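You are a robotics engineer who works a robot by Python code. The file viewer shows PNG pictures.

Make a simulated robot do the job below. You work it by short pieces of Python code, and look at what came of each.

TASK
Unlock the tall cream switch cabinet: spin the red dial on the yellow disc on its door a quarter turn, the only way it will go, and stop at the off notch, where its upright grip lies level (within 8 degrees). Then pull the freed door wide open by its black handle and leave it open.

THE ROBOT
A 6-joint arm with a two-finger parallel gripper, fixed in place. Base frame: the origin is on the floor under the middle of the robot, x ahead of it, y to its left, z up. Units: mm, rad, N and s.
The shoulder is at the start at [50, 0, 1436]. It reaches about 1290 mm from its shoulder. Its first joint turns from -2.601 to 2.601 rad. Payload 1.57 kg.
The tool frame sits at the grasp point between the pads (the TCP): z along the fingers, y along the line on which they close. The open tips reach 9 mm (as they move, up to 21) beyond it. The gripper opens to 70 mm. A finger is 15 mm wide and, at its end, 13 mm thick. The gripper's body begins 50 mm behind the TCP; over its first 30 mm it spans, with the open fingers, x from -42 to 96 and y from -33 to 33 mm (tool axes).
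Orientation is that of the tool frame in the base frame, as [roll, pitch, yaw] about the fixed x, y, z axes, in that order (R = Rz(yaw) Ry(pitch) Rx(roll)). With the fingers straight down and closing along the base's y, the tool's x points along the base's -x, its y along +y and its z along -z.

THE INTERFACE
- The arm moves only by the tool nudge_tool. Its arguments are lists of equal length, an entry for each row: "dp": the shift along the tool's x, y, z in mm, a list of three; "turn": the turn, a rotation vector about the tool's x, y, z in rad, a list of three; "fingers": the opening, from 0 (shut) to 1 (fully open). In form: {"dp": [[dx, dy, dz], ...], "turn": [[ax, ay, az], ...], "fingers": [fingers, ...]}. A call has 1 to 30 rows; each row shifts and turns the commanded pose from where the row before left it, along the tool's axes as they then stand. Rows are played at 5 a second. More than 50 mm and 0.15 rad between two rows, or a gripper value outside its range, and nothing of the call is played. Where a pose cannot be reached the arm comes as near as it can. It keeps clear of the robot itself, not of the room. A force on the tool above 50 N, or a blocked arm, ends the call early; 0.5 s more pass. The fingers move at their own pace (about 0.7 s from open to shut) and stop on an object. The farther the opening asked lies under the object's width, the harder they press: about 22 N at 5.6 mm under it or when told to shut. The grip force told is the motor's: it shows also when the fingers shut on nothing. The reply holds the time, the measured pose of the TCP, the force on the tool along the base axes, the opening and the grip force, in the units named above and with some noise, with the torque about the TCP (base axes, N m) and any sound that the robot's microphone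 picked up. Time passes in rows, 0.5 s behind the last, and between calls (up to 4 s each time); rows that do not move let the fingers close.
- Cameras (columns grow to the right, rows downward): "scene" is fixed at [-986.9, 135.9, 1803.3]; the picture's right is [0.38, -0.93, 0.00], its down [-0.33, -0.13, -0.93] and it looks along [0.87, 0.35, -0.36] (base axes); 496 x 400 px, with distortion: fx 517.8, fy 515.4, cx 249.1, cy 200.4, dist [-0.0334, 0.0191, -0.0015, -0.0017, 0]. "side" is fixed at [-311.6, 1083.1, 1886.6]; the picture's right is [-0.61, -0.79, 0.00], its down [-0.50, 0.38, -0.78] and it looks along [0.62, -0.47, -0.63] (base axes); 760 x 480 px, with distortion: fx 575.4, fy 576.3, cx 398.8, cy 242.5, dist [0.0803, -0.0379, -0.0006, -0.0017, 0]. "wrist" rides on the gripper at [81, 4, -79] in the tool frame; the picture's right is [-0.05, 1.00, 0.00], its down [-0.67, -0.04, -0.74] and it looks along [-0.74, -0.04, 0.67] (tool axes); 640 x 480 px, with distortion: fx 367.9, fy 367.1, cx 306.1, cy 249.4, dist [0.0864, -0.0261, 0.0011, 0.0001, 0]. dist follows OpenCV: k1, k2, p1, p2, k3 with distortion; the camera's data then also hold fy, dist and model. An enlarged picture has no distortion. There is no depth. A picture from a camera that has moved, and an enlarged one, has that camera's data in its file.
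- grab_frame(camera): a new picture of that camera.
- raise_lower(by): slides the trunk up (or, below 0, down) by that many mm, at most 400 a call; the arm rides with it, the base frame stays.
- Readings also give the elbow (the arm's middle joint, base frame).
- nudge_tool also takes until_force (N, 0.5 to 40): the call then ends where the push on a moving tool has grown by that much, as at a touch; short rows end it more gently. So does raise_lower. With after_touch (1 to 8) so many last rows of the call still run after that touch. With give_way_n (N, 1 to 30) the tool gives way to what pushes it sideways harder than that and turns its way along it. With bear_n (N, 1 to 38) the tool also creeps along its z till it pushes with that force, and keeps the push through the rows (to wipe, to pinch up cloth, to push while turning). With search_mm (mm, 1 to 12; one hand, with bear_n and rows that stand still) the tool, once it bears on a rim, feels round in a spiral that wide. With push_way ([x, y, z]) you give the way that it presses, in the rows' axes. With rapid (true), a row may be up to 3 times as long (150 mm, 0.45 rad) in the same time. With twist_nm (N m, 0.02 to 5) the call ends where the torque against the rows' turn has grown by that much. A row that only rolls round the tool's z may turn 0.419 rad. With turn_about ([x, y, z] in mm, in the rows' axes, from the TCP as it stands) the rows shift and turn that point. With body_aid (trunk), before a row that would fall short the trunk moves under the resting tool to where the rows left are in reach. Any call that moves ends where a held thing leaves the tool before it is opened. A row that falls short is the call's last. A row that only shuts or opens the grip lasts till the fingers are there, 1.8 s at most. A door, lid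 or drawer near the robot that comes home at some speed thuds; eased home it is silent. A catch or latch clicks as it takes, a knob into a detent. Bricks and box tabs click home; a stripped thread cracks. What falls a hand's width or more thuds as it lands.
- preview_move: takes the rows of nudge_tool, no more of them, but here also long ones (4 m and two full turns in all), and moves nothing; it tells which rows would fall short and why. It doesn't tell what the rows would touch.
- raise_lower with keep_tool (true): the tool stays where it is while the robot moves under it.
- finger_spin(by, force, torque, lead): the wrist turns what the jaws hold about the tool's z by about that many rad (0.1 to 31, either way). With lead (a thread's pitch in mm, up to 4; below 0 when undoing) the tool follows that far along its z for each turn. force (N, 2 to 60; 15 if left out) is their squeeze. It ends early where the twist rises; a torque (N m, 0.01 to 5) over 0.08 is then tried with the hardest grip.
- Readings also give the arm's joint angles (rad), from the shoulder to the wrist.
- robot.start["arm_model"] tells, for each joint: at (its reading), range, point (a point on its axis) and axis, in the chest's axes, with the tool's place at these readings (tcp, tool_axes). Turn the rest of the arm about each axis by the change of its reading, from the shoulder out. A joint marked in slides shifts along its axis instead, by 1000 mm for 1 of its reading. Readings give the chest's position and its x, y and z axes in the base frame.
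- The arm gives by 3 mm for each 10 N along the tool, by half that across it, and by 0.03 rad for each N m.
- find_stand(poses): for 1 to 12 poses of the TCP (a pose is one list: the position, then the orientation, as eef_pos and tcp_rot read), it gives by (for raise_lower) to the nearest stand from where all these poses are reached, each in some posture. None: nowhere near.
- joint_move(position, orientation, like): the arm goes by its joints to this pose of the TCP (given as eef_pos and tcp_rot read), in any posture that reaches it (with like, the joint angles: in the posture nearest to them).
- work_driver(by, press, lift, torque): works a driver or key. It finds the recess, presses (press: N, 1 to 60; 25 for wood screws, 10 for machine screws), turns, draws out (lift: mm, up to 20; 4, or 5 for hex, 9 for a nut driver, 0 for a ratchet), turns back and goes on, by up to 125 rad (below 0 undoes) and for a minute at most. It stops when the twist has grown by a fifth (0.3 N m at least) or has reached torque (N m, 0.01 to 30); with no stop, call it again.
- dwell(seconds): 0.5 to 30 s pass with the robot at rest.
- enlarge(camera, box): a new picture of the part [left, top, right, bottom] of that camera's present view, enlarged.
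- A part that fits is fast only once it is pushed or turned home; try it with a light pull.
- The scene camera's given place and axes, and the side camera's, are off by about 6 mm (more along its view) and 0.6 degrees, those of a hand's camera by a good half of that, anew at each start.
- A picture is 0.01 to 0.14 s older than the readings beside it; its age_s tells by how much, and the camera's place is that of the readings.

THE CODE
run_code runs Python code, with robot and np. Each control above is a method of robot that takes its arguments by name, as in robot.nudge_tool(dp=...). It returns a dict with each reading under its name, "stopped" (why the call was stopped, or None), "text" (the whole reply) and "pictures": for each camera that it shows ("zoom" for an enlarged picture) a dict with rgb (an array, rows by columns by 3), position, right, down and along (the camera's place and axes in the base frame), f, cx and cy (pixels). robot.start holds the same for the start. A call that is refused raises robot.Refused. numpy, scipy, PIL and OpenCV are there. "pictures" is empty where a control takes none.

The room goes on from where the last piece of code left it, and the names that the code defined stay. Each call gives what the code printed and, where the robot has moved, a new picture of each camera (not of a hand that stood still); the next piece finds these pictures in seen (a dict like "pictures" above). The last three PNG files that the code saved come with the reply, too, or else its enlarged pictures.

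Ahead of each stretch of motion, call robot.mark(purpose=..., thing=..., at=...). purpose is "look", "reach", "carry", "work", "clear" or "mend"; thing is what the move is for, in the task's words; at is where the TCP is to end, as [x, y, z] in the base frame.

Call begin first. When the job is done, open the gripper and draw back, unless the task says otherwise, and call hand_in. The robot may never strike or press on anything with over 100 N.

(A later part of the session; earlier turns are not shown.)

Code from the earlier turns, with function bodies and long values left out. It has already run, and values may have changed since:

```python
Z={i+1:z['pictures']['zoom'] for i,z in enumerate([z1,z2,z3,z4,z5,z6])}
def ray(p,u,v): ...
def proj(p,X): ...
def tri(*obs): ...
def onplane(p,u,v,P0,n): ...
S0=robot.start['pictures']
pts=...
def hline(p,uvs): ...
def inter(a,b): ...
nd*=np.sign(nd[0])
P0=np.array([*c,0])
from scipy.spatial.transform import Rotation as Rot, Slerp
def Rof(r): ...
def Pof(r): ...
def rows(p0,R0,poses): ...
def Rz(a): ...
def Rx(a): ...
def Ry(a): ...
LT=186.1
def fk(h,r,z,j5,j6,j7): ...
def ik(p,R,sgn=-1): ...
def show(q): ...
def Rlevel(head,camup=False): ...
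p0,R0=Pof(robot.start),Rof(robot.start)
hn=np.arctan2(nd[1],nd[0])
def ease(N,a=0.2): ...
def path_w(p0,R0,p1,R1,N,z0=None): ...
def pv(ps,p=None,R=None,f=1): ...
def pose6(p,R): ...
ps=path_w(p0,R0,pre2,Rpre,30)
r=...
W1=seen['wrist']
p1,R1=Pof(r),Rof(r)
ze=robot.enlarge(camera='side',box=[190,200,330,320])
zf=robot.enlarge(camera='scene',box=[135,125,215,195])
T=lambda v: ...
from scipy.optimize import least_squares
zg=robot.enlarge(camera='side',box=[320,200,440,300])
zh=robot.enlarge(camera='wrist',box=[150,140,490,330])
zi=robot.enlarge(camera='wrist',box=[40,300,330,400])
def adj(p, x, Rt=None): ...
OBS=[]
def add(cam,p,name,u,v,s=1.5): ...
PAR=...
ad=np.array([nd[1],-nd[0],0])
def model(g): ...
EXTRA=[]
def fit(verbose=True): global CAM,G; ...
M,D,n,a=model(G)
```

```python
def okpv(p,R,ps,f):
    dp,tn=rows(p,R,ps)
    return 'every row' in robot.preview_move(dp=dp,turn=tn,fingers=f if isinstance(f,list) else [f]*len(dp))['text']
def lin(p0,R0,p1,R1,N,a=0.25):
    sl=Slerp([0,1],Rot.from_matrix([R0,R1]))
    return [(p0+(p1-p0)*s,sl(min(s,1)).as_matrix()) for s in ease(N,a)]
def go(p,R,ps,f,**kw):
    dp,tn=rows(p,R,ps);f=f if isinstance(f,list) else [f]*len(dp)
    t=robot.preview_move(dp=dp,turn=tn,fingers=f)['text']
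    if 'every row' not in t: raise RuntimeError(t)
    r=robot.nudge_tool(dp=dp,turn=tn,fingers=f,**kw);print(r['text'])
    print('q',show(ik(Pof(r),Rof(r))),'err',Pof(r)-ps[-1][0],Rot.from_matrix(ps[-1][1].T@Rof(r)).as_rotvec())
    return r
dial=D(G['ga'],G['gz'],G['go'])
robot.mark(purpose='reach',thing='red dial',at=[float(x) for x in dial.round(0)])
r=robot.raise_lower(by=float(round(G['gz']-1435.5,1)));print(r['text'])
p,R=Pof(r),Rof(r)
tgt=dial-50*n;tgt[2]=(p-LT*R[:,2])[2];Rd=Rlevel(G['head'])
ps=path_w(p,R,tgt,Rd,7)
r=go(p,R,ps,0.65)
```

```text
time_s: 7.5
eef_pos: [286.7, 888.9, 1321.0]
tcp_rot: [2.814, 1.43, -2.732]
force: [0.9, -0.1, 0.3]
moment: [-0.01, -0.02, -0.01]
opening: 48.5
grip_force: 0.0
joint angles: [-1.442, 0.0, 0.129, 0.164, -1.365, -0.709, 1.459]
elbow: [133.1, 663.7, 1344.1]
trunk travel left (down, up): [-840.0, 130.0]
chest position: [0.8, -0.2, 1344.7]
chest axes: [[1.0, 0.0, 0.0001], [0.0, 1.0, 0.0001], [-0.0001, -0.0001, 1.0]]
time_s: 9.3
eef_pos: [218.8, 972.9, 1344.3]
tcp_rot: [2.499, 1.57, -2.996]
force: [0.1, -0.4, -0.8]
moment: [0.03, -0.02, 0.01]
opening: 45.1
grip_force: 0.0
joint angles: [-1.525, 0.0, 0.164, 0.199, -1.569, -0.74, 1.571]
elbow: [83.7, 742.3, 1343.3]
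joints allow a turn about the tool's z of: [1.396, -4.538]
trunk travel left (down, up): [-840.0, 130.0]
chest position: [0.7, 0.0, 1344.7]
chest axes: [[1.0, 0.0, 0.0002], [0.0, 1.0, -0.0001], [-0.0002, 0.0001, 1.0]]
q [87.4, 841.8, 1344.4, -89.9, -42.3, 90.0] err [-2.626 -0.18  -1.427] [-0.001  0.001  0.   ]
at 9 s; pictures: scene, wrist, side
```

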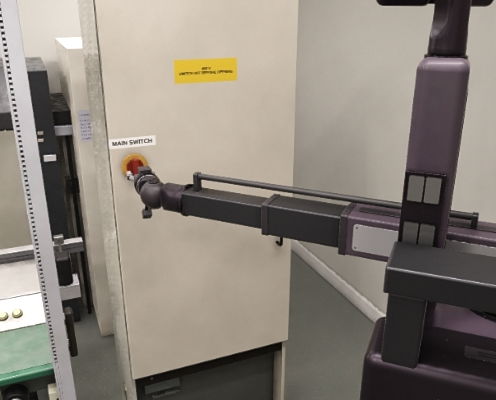

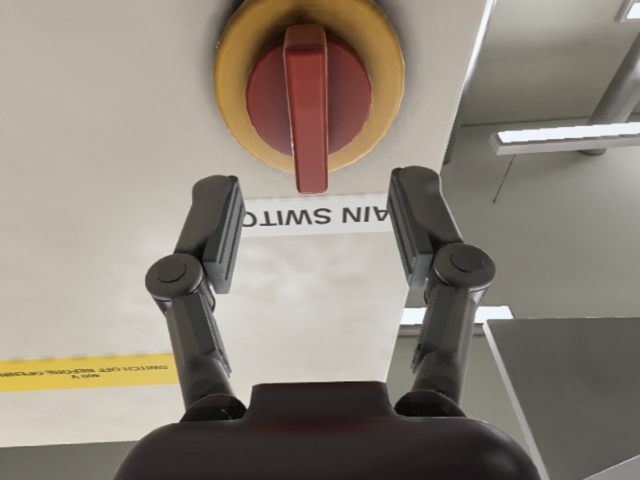

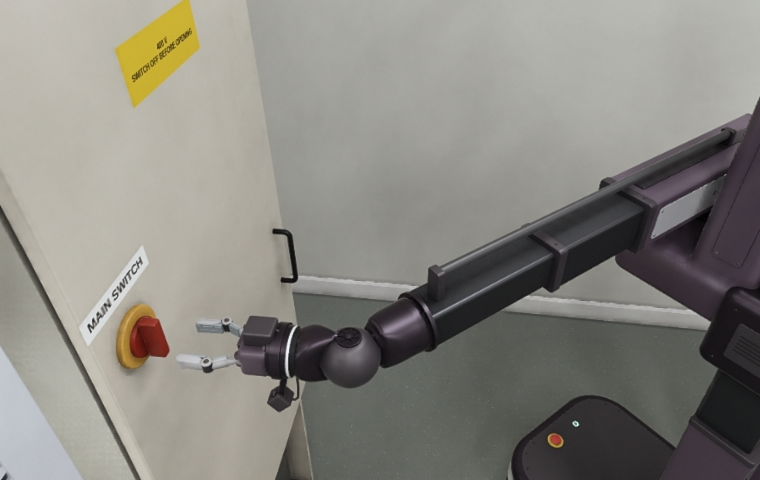

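```python
r2=r;p2,R2=Pof(r),Rof(r);W2=seen['wrist']
zj=robot.enlarge(camera='wrist',box=[190,0,430,240]);Z[16]=zj['pictures']['zoom']
zk=robot.enlarge(camera='side',box=[110,290,260,390]);Z[17]=zk['pictures']['zoom']
print(Z[16]['position'],W2['position'])
for k in ('gTL','gTR','gBL','gBR'): print(k,proj(adj(Z[16],CAM['wrist']),M[k]),proj(adj(Z[17],CAM['side']),M[k]))
print(proj(adj(Z[17],CAM['side']),[p2+R2@np.array([0,-22.5,16])]))
```

```text
[ 159.   920.6 1265.3] [ 159.   920.6 1265.3]
gTL [[352.072 373.039]] [[232.134 171.826]]
gTR [[296.908 375.63 ]] [[252.49  138.711]]
gBL [[345.073  82.673]] [[286.88  319.839]]
gBR [[270.174  87.412]] [[305.608 286.505]]
[[433.632 187.463]]
at 9 s; pictures: 047_zoom.png, 048_zoom.png
```

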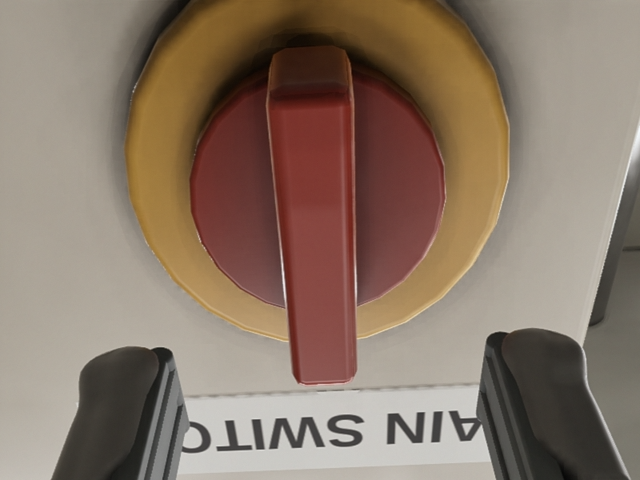

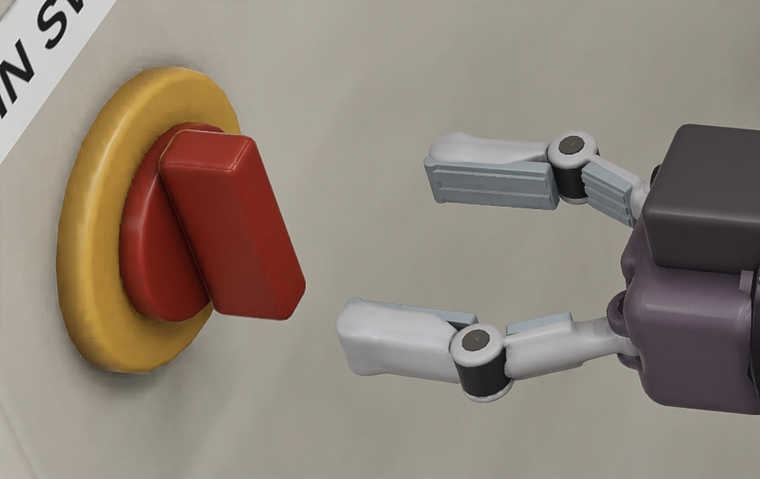

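```python
for k,uv in dict(gTL=(353,379),gTR=(296,381),gBL=(349,95),gBR=(272,98)).items(): add('wrist',Z[16],k,*uv,3)
add('side',Z[17],'padR2',431,183,3)
add('wrist',W2,'yBR',0,0,1e6) if False else None
def ex(M,g,D): M['padR2']=p2+R2@np.array([0,-22.55,g['zt']+0.7])
EXTRA.append(ex)
fit();M,D,n,a=model(G)
def circ(obs,o0,r0):
    def res(x):
        out=[]
        for cam,p,uvs in obs:
            for uv in uvs:
                X=onplane(adj(p,CAM[cam]),*uv,D(0,0,x[2]),n);out.append(np.hypot(X@a-x[0],X[2]-x[1])-x[3])
        return out
    s=least_squares(res,[G['ga'],G['gz'],o0,r0]);return s.x.round(1),np.abs(s.fun).max().round(1)
print('red',circ([('wrist',Z[16],[(191,190),(201,243),(235,283),(283,306),(358,305),(400,280),(433,237),(445,190),(432,130),(205,130)]),('scene',Z[1],[(173,240),(180,212),(200,195),(181,267),(205,283),(250,274),(269,235),(260,205)])],12,23))
print('yel',circ([('wrist',Z[16],[(126,150),(146,240),(205,305),(287,338),(357,338),(440,298),(490,235),(509,160),(495,75),(135,90)]),('side',Z[17],[(57,270),(62,215),(85,135),(125,85),(165,67),(205,75),(235,110),(70,340),(110,373),(150,370),(190,342)])],3,35))
# root of the grip on the red disc
for uv in [(161,172),(214,312)]:
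    X=onplane(adj(Z[17],CAM['side']),*uv,D(G['ga']-7,0,0),a);print('root out',G['d']-X@n,X[2])
dial=D(G['ga'],G['gz'],G['go']);print(dial,'in tool',R2.T@(dial-p2))
```

```text
side padR2 [-0.1  4. ]
cost 11.73126390954786 {'head': (0.788, 0.0), 'd': (929.779, 1.54), 'yL': (-391.206, 2.41), 'yR': (-192.349, 2.82), 'yT': (1653.713, 0.9), 'yB': (1584.594, 0.74), 'wL': (-598.733, 2.17), 'wR': (-459.494, 2.27), 'wT': (1434.527, 0.52), 'wB': (1404.783, 0.52), 'ha': (-42.993, 3.67), 'hT': (1140.5, 1.83), 'hB': (1000.409, 2.27), 'ga': (-529.672, 2.2), 'gz': (1345.661, 0.47), 'gw': (5.936, 0.21), 'gl': (28.192, 0.26), 'go': (34.919, 0.47), 'zt': (15.537, 1.06), 'px': (7.379, 0.29)}
{'scene': array([-0.952, -1.33 ,  6.888,  0.004, -0.003, -0.001]), 'side': array([ 2.339, -5.199, -1.39 ,  0.006,  0.006, -0.001]), 'wrist': array([-3.735,  1.156,  8.018, -0.001,  0.001,  0.002])}
red (array([-529.5, 1345.5,   13.1,   26.1]), np.float64(0.8))
yel (array([-529.7, 1346. ,    2.6,   41.6]), np.float64(3.9))
root out 15.966309853493613 1372.37811510873
root out 15.411634609689258 1318.6273853067037
[ 255.624 1007.96  1345.661] in tool [-1.394 -1.388 50.825]
at 9 s; pictures: none, as the robot has not moved
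```

```python
robot.mark(purpose='reach',thing='red dial',at=[float(x) for x in (dial-5*n).round(0)])
tgt=dial-5.0*n;tgt[2]=p2[2]
ps=lin(p2,R2,tgt,R2,6);ps.append(ps[-1])
r=go(p2,R2,ps,[0.6,0.55,0.5,0.45,0.4,0.38,0.0]);r3=r
print(Rof(r).T@(dial-Pof(r)))
zk=robot.enlarge(camera='side',box=[110,290,260,390])
```

```text
time_s: 11.2
eef_pos: [252.8, 1006.9, 1345.3]
tcp_rot: [0.159, 1.57, 0.947]
force: [0.2, -0.7, 0.5]
moment: [0.03, 0.02, 0.05]
opening: 14.2
grip_force: 22.1
joint angles: [-1.489, 0.0, 0.182, 0.215, -1.573, -0.703, 1.573]
elbow: [114.5, 774.2, 1345.4]
joints allow a turn about the tool's z of: [1.396, -4.538]
trunk travel left (down, up): [-840.0, 130.0]
chest position: [0.8, 0.0, 1344.7]
chest axes: [[1.0, 0.0, 0.0002], [0.0, 1.0, -0.0001], [-0.0002, 0.0001, 1.0]]
q [85.3, 877.9, 1345.2, -90.1, -40.2, 90.1] err [0.702 2.484 1.   ] [ 0.    -0.001 -0.   ]
[-0.359 -1.255  2.744]
at 11 s; pictures: scene, wrist, side, 051_zoom.png
```

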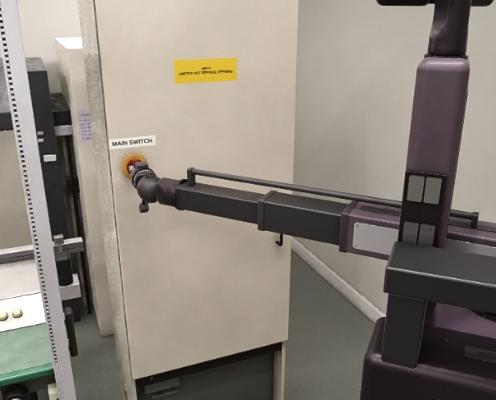

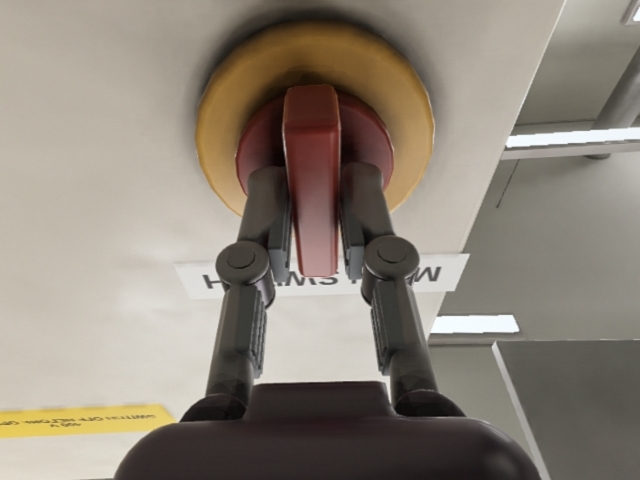

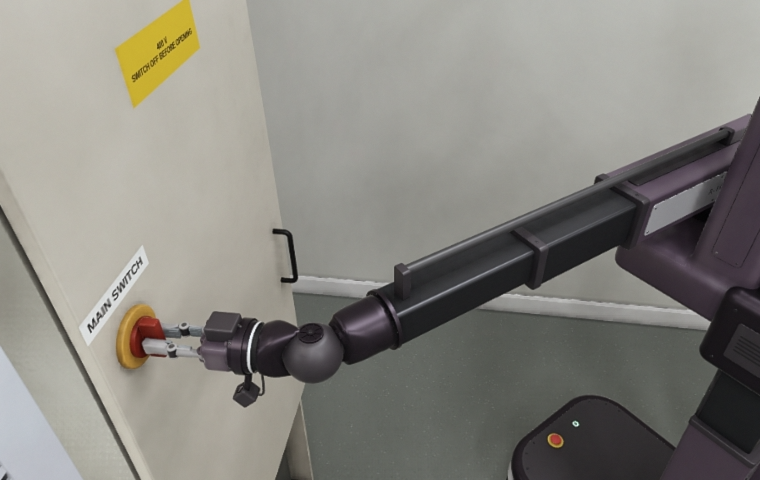

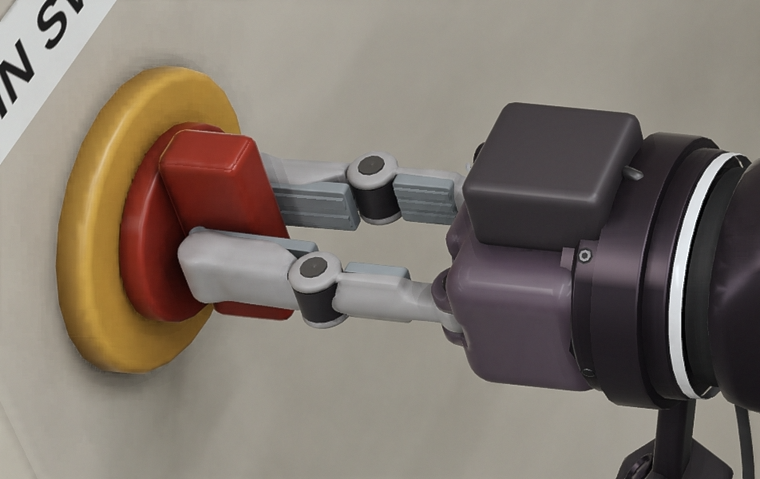

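```python
robot.mark(purpose='work',thing='red dial',at=[float(x) for x in Pof(r3).round(0)])
st=np.array([0.03,0.035,0.035,0.04,0.04,0.045,0.05,0.06,0.07]+[0.08]*12+[0.07,0.055,0.045,0.035]);st*=np.pi/2/st.sum()
r=robot.nudge_tool(dp=[[0,0,0]]*len(st),turn=[[0,0,-float(s)] for s in st],fingers=[0]*len(st),twist_nm=0.6);print(r['text']);r4=r
print(show(ik(Pof(r),Rof(r))),Rof(r).T@np.array(r['moment']))
zk=robot.enlarge(camera='side',box=[110,290,260,390])
```

```text
time_s: 17.8
eef_pos: [252.7, 1006.9, 1345.1]
tcp_rot: [-1.571, 0.002, -0.785]
force: [0.5, -1.9, -0.5]
moment: [-0.01, 0.11, -0.02]
opening: 14.2
grip_force: 21.9
joint angles: [-1.489, 0.0, 0.183, 0.215, -1.571, -0.703, 0.002]
elbow: [114.6, 774.9, 1343.2]
joints allow a turn about the tool's z of: [2.967, -2.967]
trunk travel left (down, up): [-840.0, 130.0]
chest position: [0.9, 0.1, 1344.6]
chest axes: [[1.0, 0.0, 0.0001], [0.0, 1.0, -0.0002], [-0.0001, 0.0002, 1.0]]
heard: click
[85.4, 878.1, 1345.1, -90.0, -40.3, 0.1] [-0.085  0.02   0.071]
at 18 s; pictures: scene, wrist, side, 054_zoom.png
```

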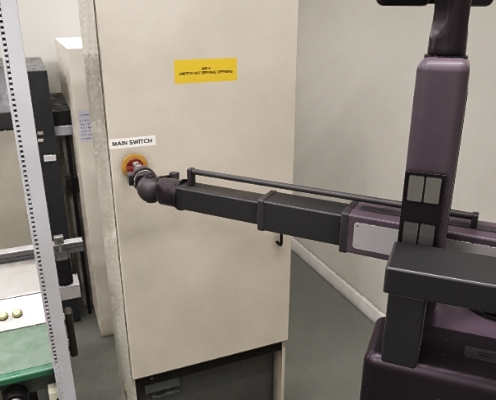

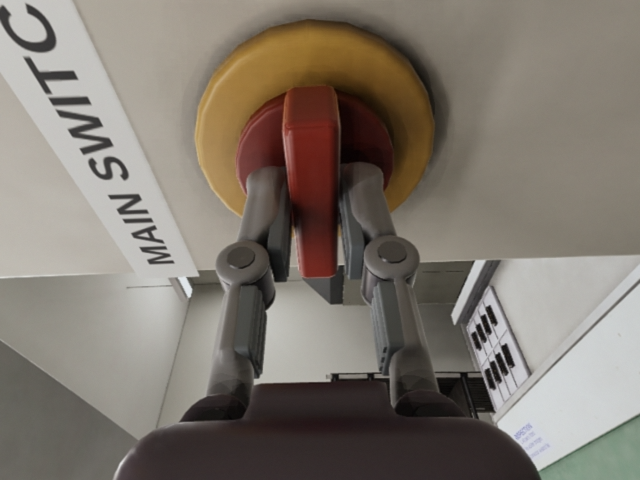

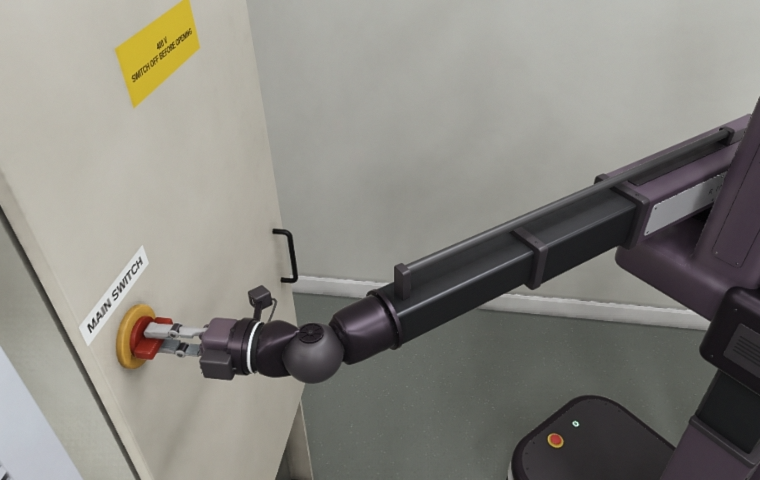

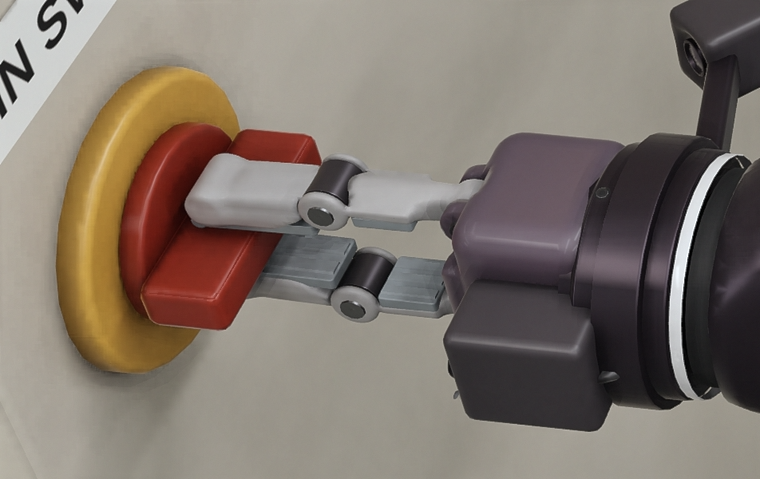

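```python
def onD(cam,p,u,v,o=0):
    X=onplane(adj(p,CAM[cam]),u,v,D(0,0,o),n);return np.array([X@a,X[2]]).round(1)
print('left edge',onD('scene',Z[1],64,0),onD('scene',Z[1],101,393),onD('side',Z[7],245,479),onD('side',Z[7],40,60))
print('right edge',onD('scene',Z[2],319,0),onD('scene',Z[2],307,393))
print('right edge (side)',onD('side',Z[4],323,0),onD('side',Z[4],397,478))
aL=-600
for uv in [(0,36),(226,479)]:
    X=onplane(adj(Z[7],CAM['side']),*uv,D(aL,0,0),a);print('rear edge depth',X@n-G['d'])
for nm,(o1,o2) in dict(top=((259,114),(375,122)),bot=((254,310),(411,377))).items():
    X,e=tri((adj(Z[2],CAM['scene']),*o1),(adj(Z[4],CAM['side']),*o2));print(nm,X@a,G['d']-X@n,X[2],e)
Hh=D(G['ha'],(G['hT']+G['hB'])/2,35);print(Hh)
hinge=D(aL,Hh[2],0)
def handle_at(th,hinge=hinge,H=Hh): return hinge+Rz(-th)@(H-hinge)
for th in range(0,101,10):
    X=handle_at(np.radians(th));ok=[]
    for hd in range(-40,60):
        q=ik(X,Rlevel(np.radians(hd),True))
        if q[1]>492 and abs(q[4])<np.radians(109) and abs(np.degrees(q[3])+90)<1 and abs(q[4])>np.radians(20): ok.append(hd)
    print(th,X.round(0),'tool heading',ok[0],ok[-1],'normal',round(np.degrees(G['head'])-th))
zz=robot.enlarge(camera='side',box=[0,190,110,370])
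zz=robot.enlarge(camera='scene',box=[110,330,190,400])
```

```text
left edge [-597.8 1477.7] [-598.6 1261.6] [-594.3 1121.4] [-597.9 1577.2]
right edge [  15.1 1192.7] [ 15.5 916.3]
right edge (side) [  13.5 1155.7] [ 15.7 879.7]
rear edge depth 15.541669464749816
rear edge depth 12.689110589625557
top -42.75387665912793 35.55012452759024 1138.0310751974084 [0.6, 0.6]
bot -44.19254159564001 36.212650133399734 1003.383764677719 [1.0, 1.0]
[ 600.589  664.659 1070.455]
0 [ 601.  665. 1070.] tool heading -40 34 normal 45
10 [ 522.  607. 1070.] tool heading -40 36 normal 35
20 [ 435.  563. 1070.] tool heading -38 40 normal 25
30 [ 342.  536. 1070.] tool heading -30 17 normal 15
40 [ 246.  524. 1070.] tool heading -21 10 normal 5
50 [ 148.  530. 1070.] tool heading -10 14 normal -5
60 [  54.  553. 1070.] tool heading 0 28 normal -15
70 [ -35.  592. 1070.] tool heading 7 50 normal -25
80 [-117.  645. 1070.] tool heading 11 59 normal -35
90 [-187.  712. 1070.] tool heading 13 59 normal -45
100 [-245.  790. 1070.] tool heading 14 59 normal -55
at 18 s; pictures: 056_zoom.png, 057_zoom.png
```

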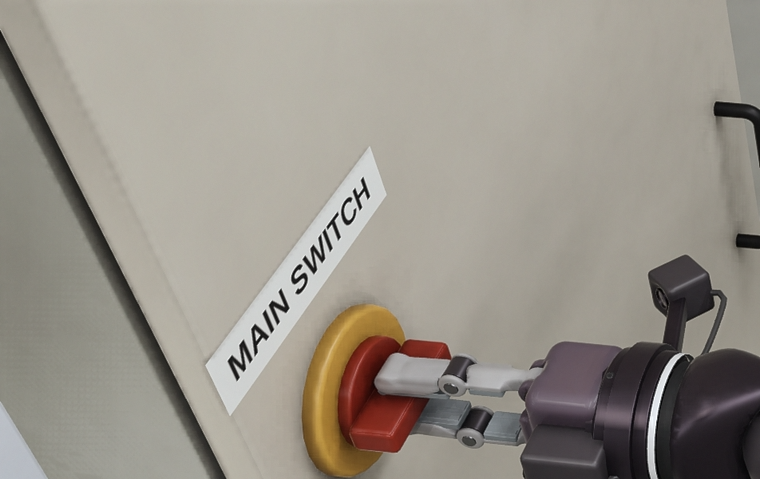

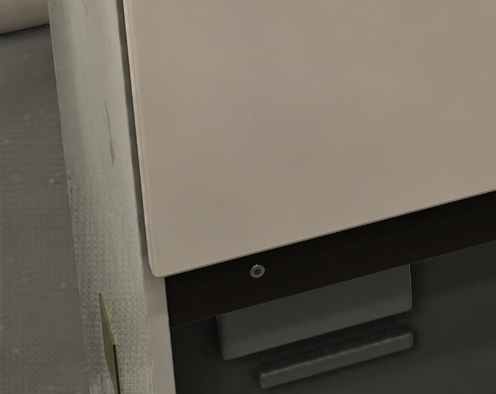

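```python
p,R=Pof(r4),Rof(r4)
robot.mark(purpose='clear',thing='red dial',at=[float(x) for x in (p-45*n).round(0)])
ps=[(p,R)]+[(p-s*R[:,2],R) for s in (4,14,29,45)]
r=go(p,R,ps,[0.5,0.55,0.6,0.6,0.6])
p,R=Pof(r),Rof(r)
hd0=np.radians(30);Rh=Rlevel(hd0,True)
preH=Hh-65*Rh[:,2];preH[2]=p[2]
B=[p,p-50*n+30*a,preH-25*n-60*a,preH]
sl=Slerp([0,1],Rot.from_matrix([R,Rh]));ps=[]
tt=np.linspace(0,1,200);C=np.array([(1-t)**3*B[0]+3*(1-t)**2*t*B[1]+3*(1-t)*t*t*B[2]+t**3*B[3] for t in tt]);L=np.r_[0,np.cumsum(np.linalg.norm(np.diff(C,axis=0),axis=1))];L/=L[-1]
qa,qb=ik(p,R),ik(preH,Rh)
for s in ease(17):
    X=np.array([np.interp(s,L,C[:,i]) for i in range(3)]);h=np.arctan2(R[1,2],R[0,2])*(1-s)+hd0*s
    ps.append((X,Rlevel(h,True)@Rz(np.pi/2*(1-s))))
dp,tn=rows(p,R,ps);print(np.linalg.norm(dp,axis=1).max(),np.linalg.norm(tn,axis=1).max())
for X,Q in ps: print(X.round(0),show(ik(X,Q)),round(G['d']-X@n))
assert min(G['d']-X@n for X,Q in ps)>80
robot.mark(purpose='reach',thing='black handle',at=[float(x) for x in Hh.round(0)])
r=go(p,R,ps,0.6);r5=r
```

```text
time_s: 19.7
eef_pos: [221.3, 973.8, 1345.2]
tcp_rot: [-1.569, 0.001, -0.785]
force: [-0.2, 0.5, -0.7]
moment: [0.0, 0.01, 0.01]
opening: 42.5
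grip_force: 0.0
joint angles: [-1.524, 0.0, 0.166, 0.197, -1.573, -0.738, 0.003]
elbow: [85.3, 738.1, 1344.5]
joints allow a turn about the tool's z of: [2.967, -2.967]
trunk travel left (down, up): [-840.0, 130.0]
chest position: [0.8, 0.1, 1344.7]
chest axes: [[1.0, 0.0, 0.0001], [0.0, 1.0, -0.0001], [-0.0001, 0.0001, 1.0]]
q [87.3, 843.1, 1344.9, -90.2, -42.3, 0.2] err [ 0.407 -1.268  0.091] [ 0.002 -0.    -0.001]
33.79143302673032 0.11254770943915296
[ 221.  965. 1345.] [87.3, 834.5, 1345.2, -90.0, -42.6, -1.7] 90
[ 227.  948. 1345.] [87.0, 819.3, 1345.2, -90.0, -42.8, -5.1] 98
[ 240.  925. 1345.] [86.1, 799.1, 1345.2, -90.0, -42.7, -10.0] 105
[ 259.  898. 1345.] [84.7, 775.6, 1345.2, -90.0, -42.4, -16.4] 111
[ 281.  871. 1345.] [83.1, 754.1, 1345.2, -90.0, -41.9, -22.7] 114
[ 303.  846. 1345.] [81.3, 734.2, 1345.2, -90.0, -41.2, -29.1] 117
[ 326.  821. 1345.] [79.4, 715.8, 1345.2, -90.0, -40.3, -35.5] 118
[ 349.  797. 1345.] [77.4, 698.9, 1345.2, -90.0, -39.3, -41.8] 119
[ 373.  773. 1345.] [75.2, 683.6, 1345.2, -90.0, -38.2, -48.2] 119
[ 398.  750. 1345.] [72.9, 669.9, 1345.2, -90.0, -37.0, -54.5] 118
[ 422.  727. 1345.] [70.5, 658.0, 1345.2, -90.0, -35.6, -60.9] 117
[ 448.  704. 1345.] [68.0, 647.9, 1345.2, -90.0, -34.2, -67.3] 115
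[ 473.  682. 1345.] [65.4, 639.9, 1345.2, -90.0, -32.6, -73.6] 112
[ 500.  661. 1345.] [62.7, 634.3, 1345.2, -90.0, -31.0, -80.0] 109
[ 521.  646. 1345.] [60.5, 632.2, 1345.2, -90.0, -29.7, -84.9] 105
[ 536.  636. 1345.] [59.0, 632.5, 1345.2, -90.0, -28.8, -88.3] 101
[ 544.  632. 1345.] [58.3, 633.7, 1345.2, -90.0, -28.3, -90.0] 98
time_s: 23.6
eef_pos: [546.3, 633.2, 1346.0]
tcp_rot: [1.62, -1.567, 2.047]
force: [-0.4, -0.4, 0.2]
moment: [-0.02, 0.0, -0.02]
opening: 42.5
grip_force: 0.0
joint angles: [-1.014, 0.0, 0.065, 0.093, -1.571, -0.489, -1.576]
elbow: [331.2, 455.9, 1343.7]
joints allow a turn about the tool's z of: [4.538, -1.396]
trunk travel left (down, up): [-840.0, 130.0]
chest position: [0.4, -0.0, 1346.2]
chest axes: [[1.0, 0.0, 0.0001], [0.0, 1.0, 0.0], [-0.0001, 0.0, 1.0]]
q [58.2, 635.5, 1346.0, -90.0, -28.1, -90.2] err [2.003 1.041 0.8  ] [ 0.002 -0.    -0.004]
at 24 s; pictures: scene, wrist, side
```

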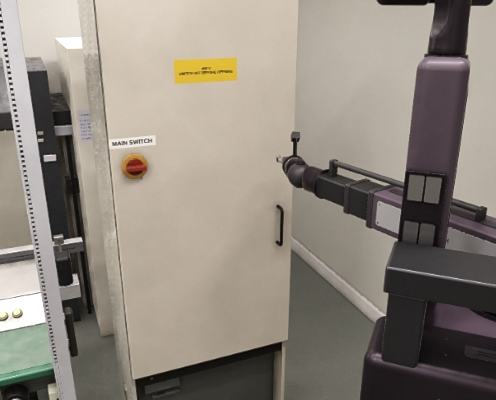

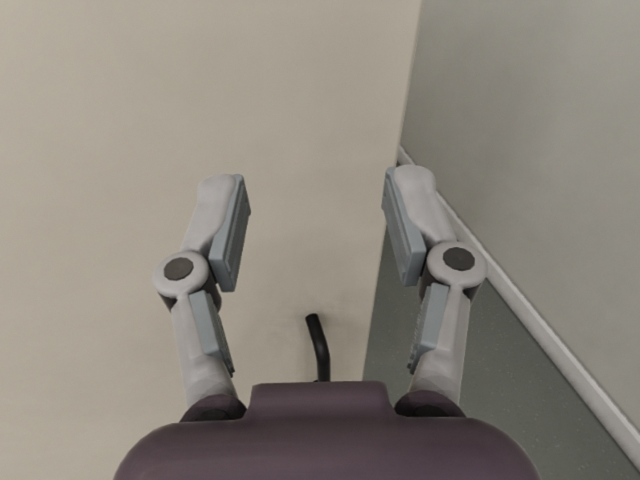

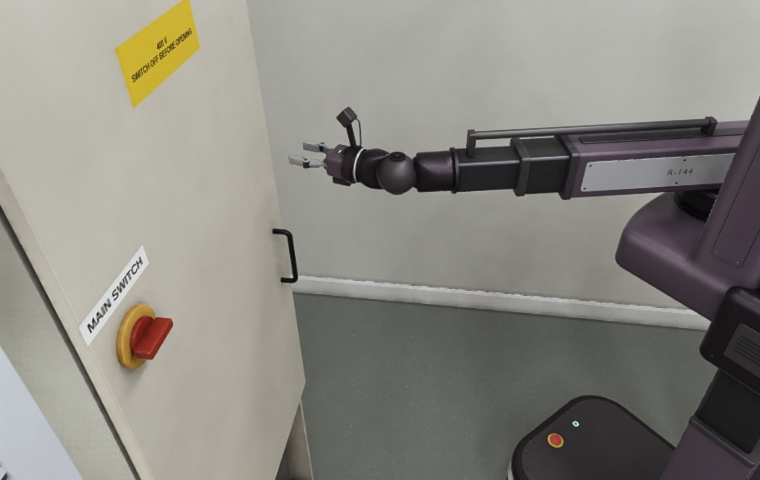

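```python
p5,R5=Pof(r5),Rof(r5)
Z[18]=robot.enlarge(camera='scene',box=[100,125,180,195])['pictures']['zoom']
Z[19]=robot.enlarge(camera='wrist',box=[260,295,380,395])['pictures']['zoom']
print('pred top foot',proj(adj(Z[19],CAM['wrist']),[M['hT'],D(G['ha'],G['hT']-3,35)]))
robot.mark(purpose='reach',thing='black handle',at=[float(x) for x in Hh.round(0)])
r=robot.raise_lower(by=-275.0);print(r['text']);r6=r;p6,R6=Pof(r),Rof(r)
Z[20]=robot.enlarge(camera='wrist',box=[180,0,460,280])['pictures']['zoom']
print('pred',proj(adj(Z[20],CAM['wrist']),[M['hB'],D(G['ha'],G['hB']+3,35),Hh]))
```

```text
pred top foot [[280.144 101.307]
 [336.874 283.807]]
time_s: 27.1
eef_pos: [546.2, 633.5, 1070.6]
tcp_rot: [1.608, -1.57, 2.062]
force: [-0.3, 0.3, -0.4]
moment: [0.01, 0.0, -0.01]
opening: 42.5
grip_force: 0.0
joint angles: [-1.016, 0.0, 0.065, 0.093, -1.571, -0.489, -1.574]
elbow: [330.8, 456.9, 1071.6]
trunk travel left (down, up): [-565.0, 405.0]
chest position: [0.9, -0.4, 1071.3]
chest axes: [[1.0, 0.0, 0.0001], [0.0, 1.0, 0.0], [-0.0001, 0.0, 1.0]]
pred [[294.048 336.803]
 [323.143 400.679]
 [316.964 195.839]]
at 27 s; pictures: scene, wrist, side, 063_zoom.png, 064_zoom.png, 066_zoom.png
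```

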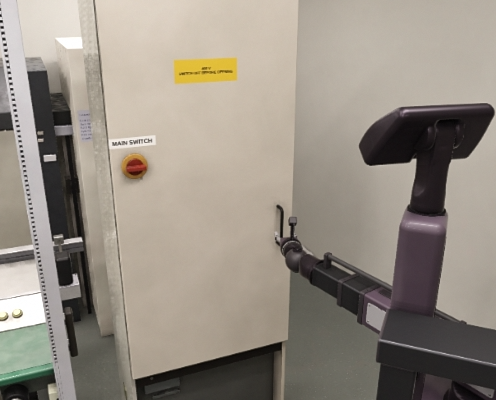

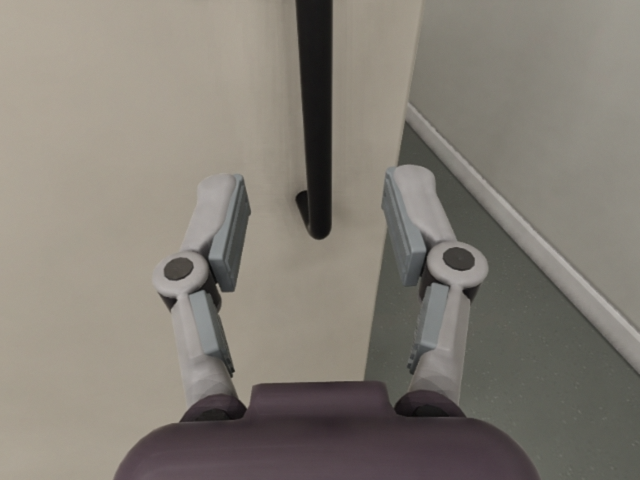

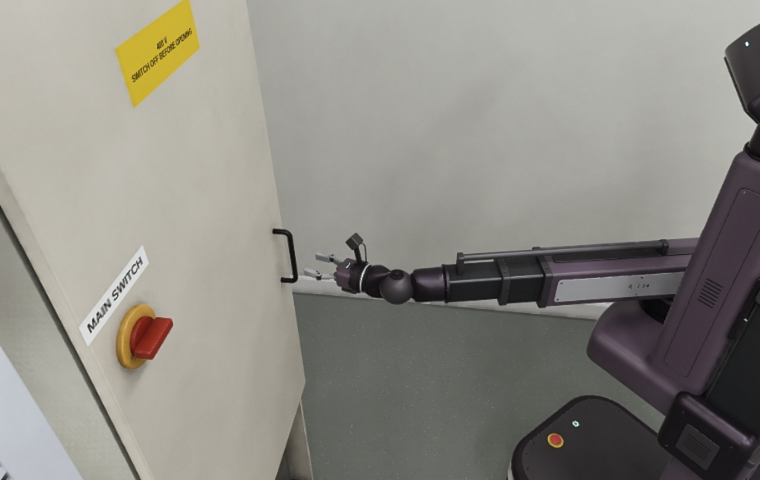

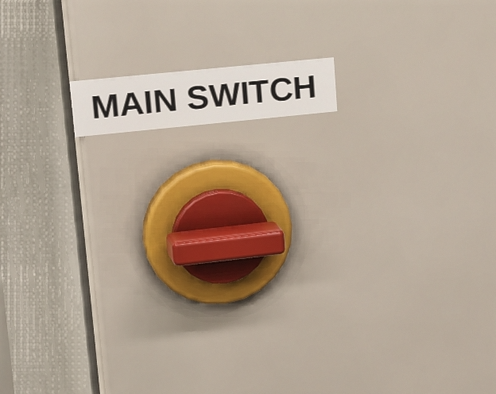

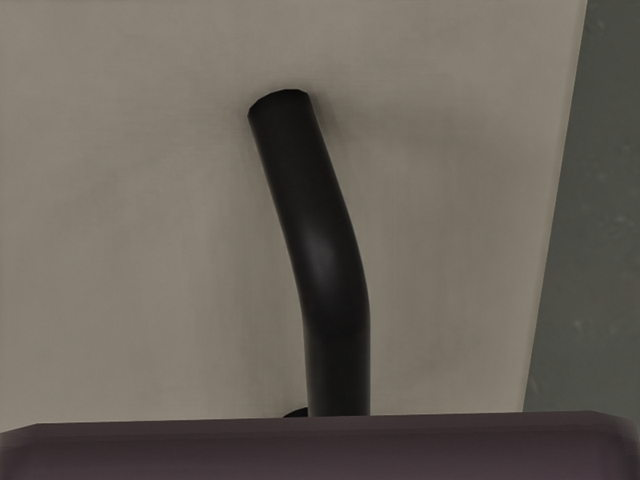

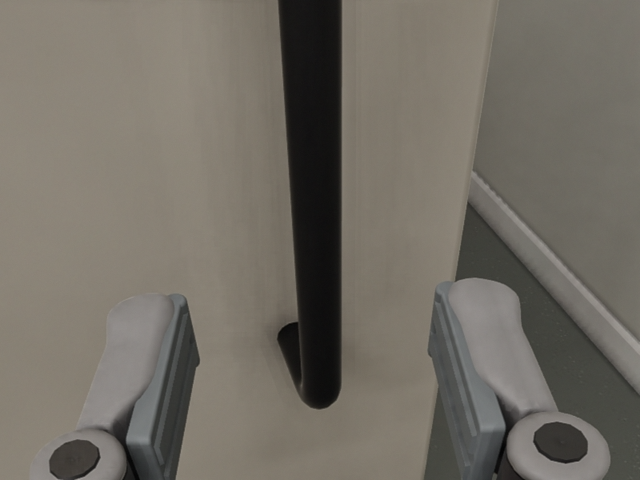

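```python
A_=onD('scene',Z[18],173,243,35);B_=onD('scene',Z[18],284,232,35);print(A_,B_,'grip tilt deg',np.degrees(np.arctan2(B_[1]-A_[1],B_[0]-A_[0])))
Z[21]=robot.enlarge(camera='side',box=[260,215,380,305])['pictures']['zoom']
print(proj(adj(Z[21],CAM['side']),[p6+R6@np.array([0,21.25,17]),Hh,p6+R6@np.array([0,-21.25,17])]))
o,d=ray(adj(Z[20],CAM['wrist']),316,196);print('wrist ray lateral', R6.T@(onplane(adj(Z[20],CAM['wrist']),316,196,Hh,R6[:,2])-p6))
print('handle in tool',R6.T@(Hh-p6))
print('dia',np.linalg.norm(onplane(adj(Z[20],CAM['wrist']),290.5,196,Hh,R6[:,2])-onplane(adj(Z[20],CAM['wrist']),341.5,196,Hh,R6[:,2])))
```

```text
[-558.7 1351.8] [-499.9 1351. ] grip tilt deg -0.7794863211184346
[[354.634 223.069]
 [233.133 226.224]
 [304.396 285.534]]
wrist ray lateral [-0.172  0.282 62.68 ]
handle in tool [-0.144  0.511 62.68 ]
dia 11.58896118970328
at 27 s; pictures: 068_zoom.png
```

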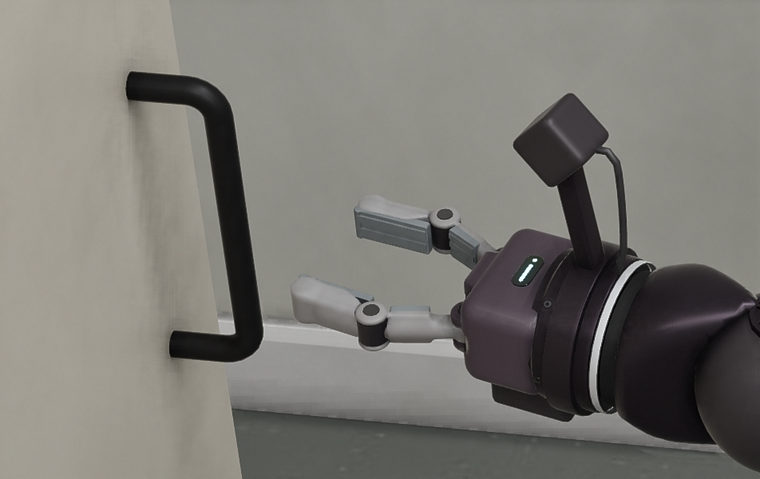

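```python
robot.mark(purpose='reach',thing='black handle',at=[float(x) for x in Hh.round(0)])
tgt=p6+R6@np.array([0,0.3,61.5]);tgt[2]=p6[2]
ps=lin(p6,R6,tgt,R6,7);ps.append(ps[-1])
r=go(p6,R6,ps,[0.6,0.56,0.52,0.48,0.44,0.4,0.38,0.0]);r7=r
print(Rof(r).T@(Hh-Pof(r)))
Z[22]=robot.enlarge(camera='side',box=[240,215,360,305])['pictures']['zoom']
Z[23]=robot.enlarge(camera='side',box=[40,270,180,390])['pictures']['zoom']
```

```text
time_s: 29.5
eef_pos: [599.4, 663.8, 1070.2]
tcp_rot: [2.364, -1.568, 1.303]
force: [0.0, -2.0, -0.6]
moment: [-0.05, 0.0, -0.08]
opening: 11.2
grip_force: 21.8
joint angles: [-0.972, 0.0, 0.091, 0.119, -1.564, -0.447, -1.58]
elbow: [382.0, 486.8, 1072.2]
joints allow a turn about the tool's z of: [4.538, -1.396]
trunk travel left (down, up): [-565.0, 405.0]
chest position: [1.0, -0.6, 1071.3]
chest axes: [[1.0, 0.0, 0.0], [0.0, 1.0, 0.0001], [0.0, -0.0001, 1.0]]
q [55.8, 690.1, 1070.6, -89.7, -25.6, -90.4] err [-0.063 -0.447 -0.4  ] [-0.003 -0.002 -0.001]
[ 0.258 -0.146  1.459]
at 30 s; pictures: scene, wrist, side, 071_zoom.png, 072_zoom.png
```

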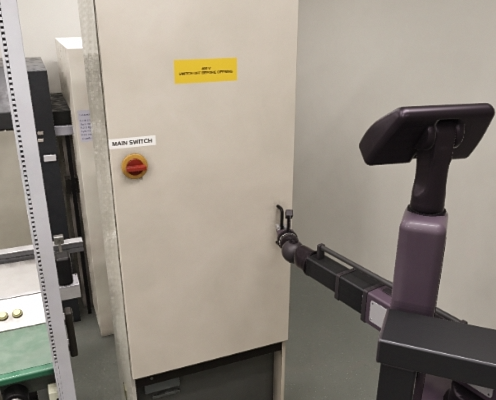

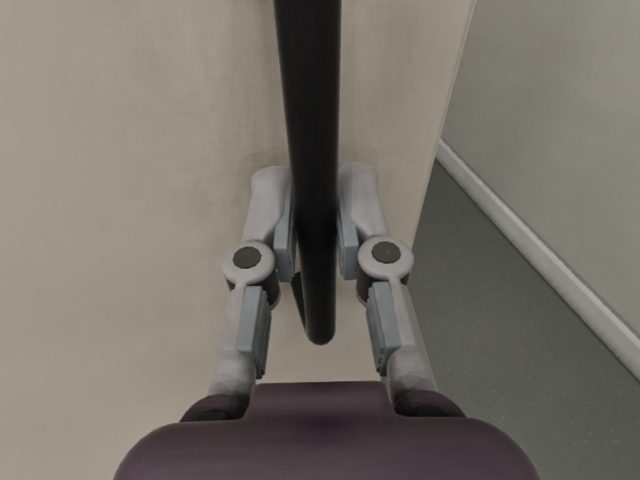

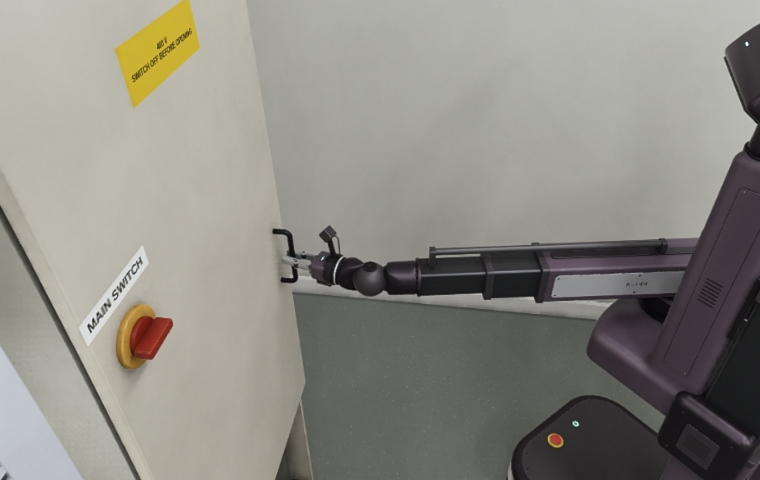

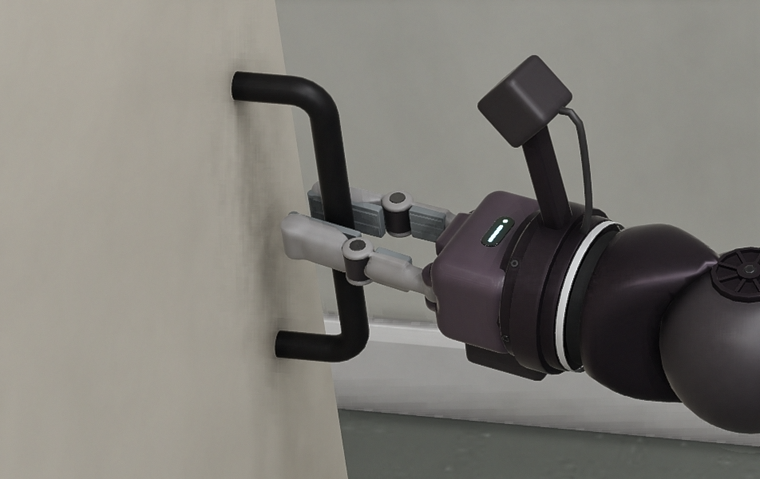

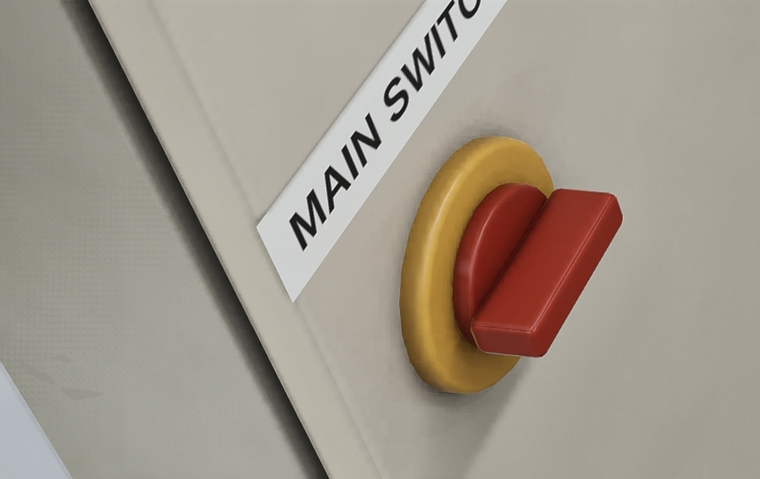

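```python
from scipy.interpolate import PchipInterpolator
hdg=PchipInterpolator([0,20,30,40,50,60,70,80,90,100],[30,17,10,5.5,5,6.5,9,11.5,13.5,15])
p7=Pof(r7);R7=Rlevel(np.arctan2(Rof(r7)[1,2],Rof(r7)[0,2]),True)@Rz(-0.003)
hg=D(-595,p7[2],-4)
ps=[]
for th in [0.3,0.7,1.2,1.9,2.7,3.6,4.6,5.6,6.6,7.6,8.6,9.6,10.6,11.4,12]:
    ps.append((hg+Rz(-np.radians(th))@(p7-hg),Rlevel(np.radians(float(hdg(th))),True)))
robot.mark(purpose='work',thing='cabinet door by its black handle',at=[float(x) for x in handle_at(np.pi/2).round(0)])
r=go(p7,R7,ps,0.0,until_force=25);r8=r
print('force in tool',Rof(r).T@np.array(r['force']))
Z[24]=robot.enlarge(camera='side',box=[40,270,180,390])['pictures']['zoom']
Z[25]=robot.enlarge(camera='scene',box=[100,125,180,195])['pictures']['zoom']
u=proj(adj(S0['side'],CAM['side']),Pof(r))[0]
Z[26]=robot.enlarge(camera='side',box=[int(u[0])-55,int(u[1])-45,int(u[0])+65,int(u[1])+45])['pictures']['zoom']
```

```text
time_s: 34.7
eef_pos: [505.0, 596.5, 1069.3]
tcp_rot: [2.675, -1.567, 0.854]
force: [1.8, -4.0, -0.8]
moment: [-0.02, -0.03, 0.04]
opening: 11.2
grip_force: 21.9
joint angles: [-1.077, 0.0, 0.045, 0.072, -1.566, -0.688, -1.576]
elbow: [287.0, 438.6, 1070.3]
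joints allow a turn about the tool's z of: [4.538, -1.396]
trunk travel left (down, up): [-565.0, 405.0]
chest position: [1.1, -0.8, 1071.3]
chest axes: [[1.0, 0.0, -0.0001], [0.0, 1.0, 0.0004], [0.0001, -0.0004, 1.0]]
q [61.8, 597.3, 1069.9, -89.7, -39.6, -90.3] err [ 0.395 -1.033 -0.9  ] [-0.003 -0.003 -0.002]
force in tool [-0.807  4.382  0.158]
at 35 s; pictures: scene, wrist, side, 076_zoom.png, 077_zoom.png, 078_zoom.png
```

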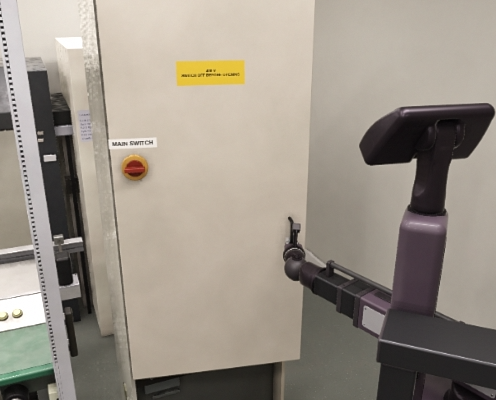

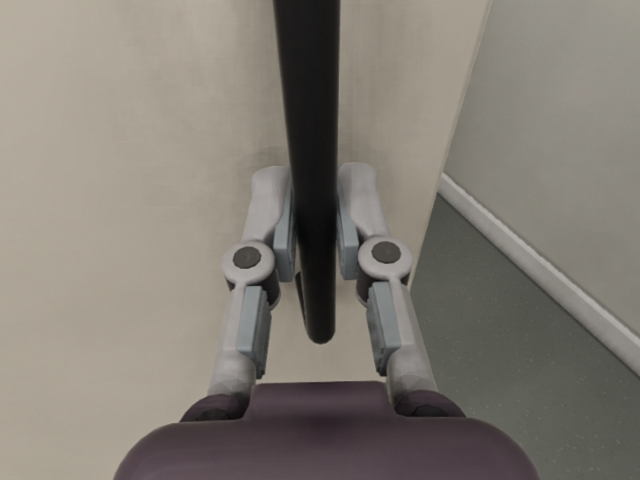

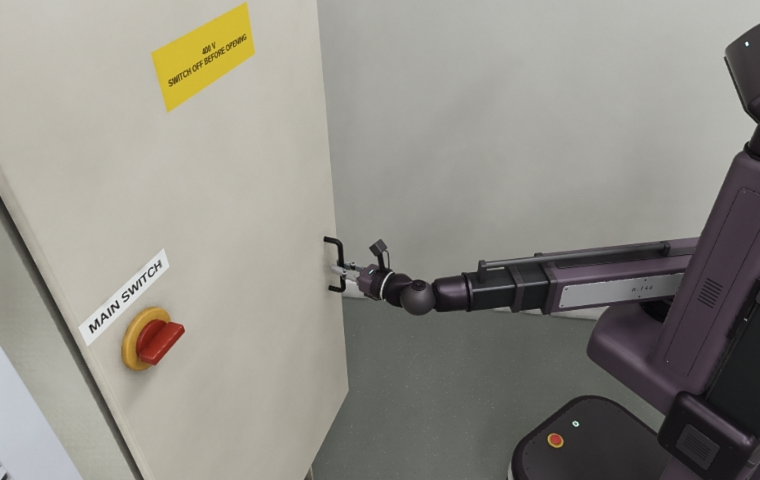

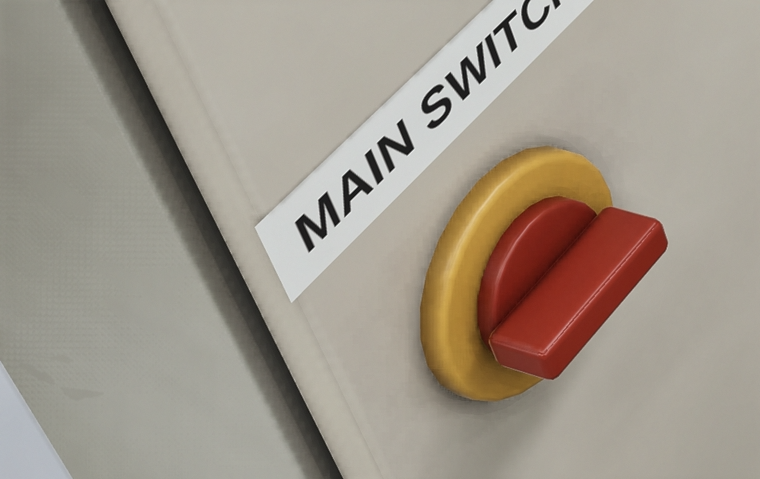

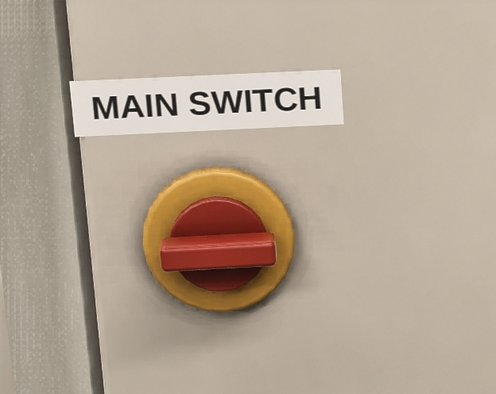

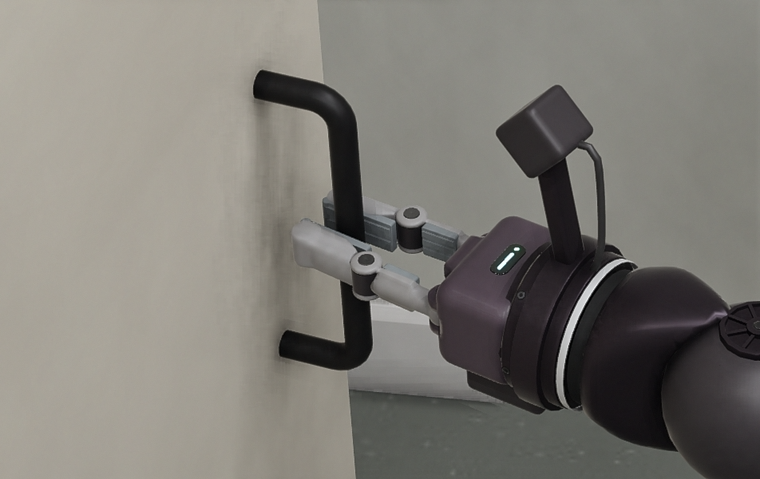

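```python
sc=lambda p:adj(p,CAM['scene']);sd=lambda p:adj(p,CAM['side'])
bef=[tri((sc(Z[18]),70,81.5),(sd(Z[23]),257,228))[0],tri((sc(Z[18]),75,137),(sd(Z[23]),293,302))[0],tri((sc(Z[18]),284,232),(sd(Z[23]),622,212))[0],tri((sc(Z[18]),175,264),(sd(Z[23]),543,355))[0]]
aft=[tri((sc(Z[25]),72,82),(sd(Z[24]),255,229))[0],tri((sc(Z[25]),77,137),(sd(Z[24]),291,302.5))[0],tri((sc(Z[25]),274,241),(sd(Z[24]),666,238))[0],tri((sc(Z[25]),163,270),(sd(Z[24]),555,378))[0]]
Q=Rz(-np.radians(12))[:2,:2]
for b_,a_ in zip(bef,aft):
    h=np.linalg.solve(np.eye(2)-Q,a_[:2]-Q@b_[:2]);print((a_-b_).round(2),'hinge a, out',h@a[:2],G['d']-h@n[:2])
print(np.array(r7['force'])@a,np.array(r8['force'])@(Rz(-np.radians(12))@a))
```

```text
[ 1.6   0.35 -0.96] hinge a, out -591.9088142873513 3.54847936753265
[ 1.51  0.28 -0.72] hinge a, out -592.4473207299716 3.418495225540255
[-20.26  -6.74   1.31] hinge a, out -598.1827975031961 1.825523851776211
[-10.6    0.21  -0.28] hinge a, out -597.0686037494031 2.2843061690873583
1.4105558823163005 4.333290154434158
at 35 s; pictures: none, as the robot has not moved
```

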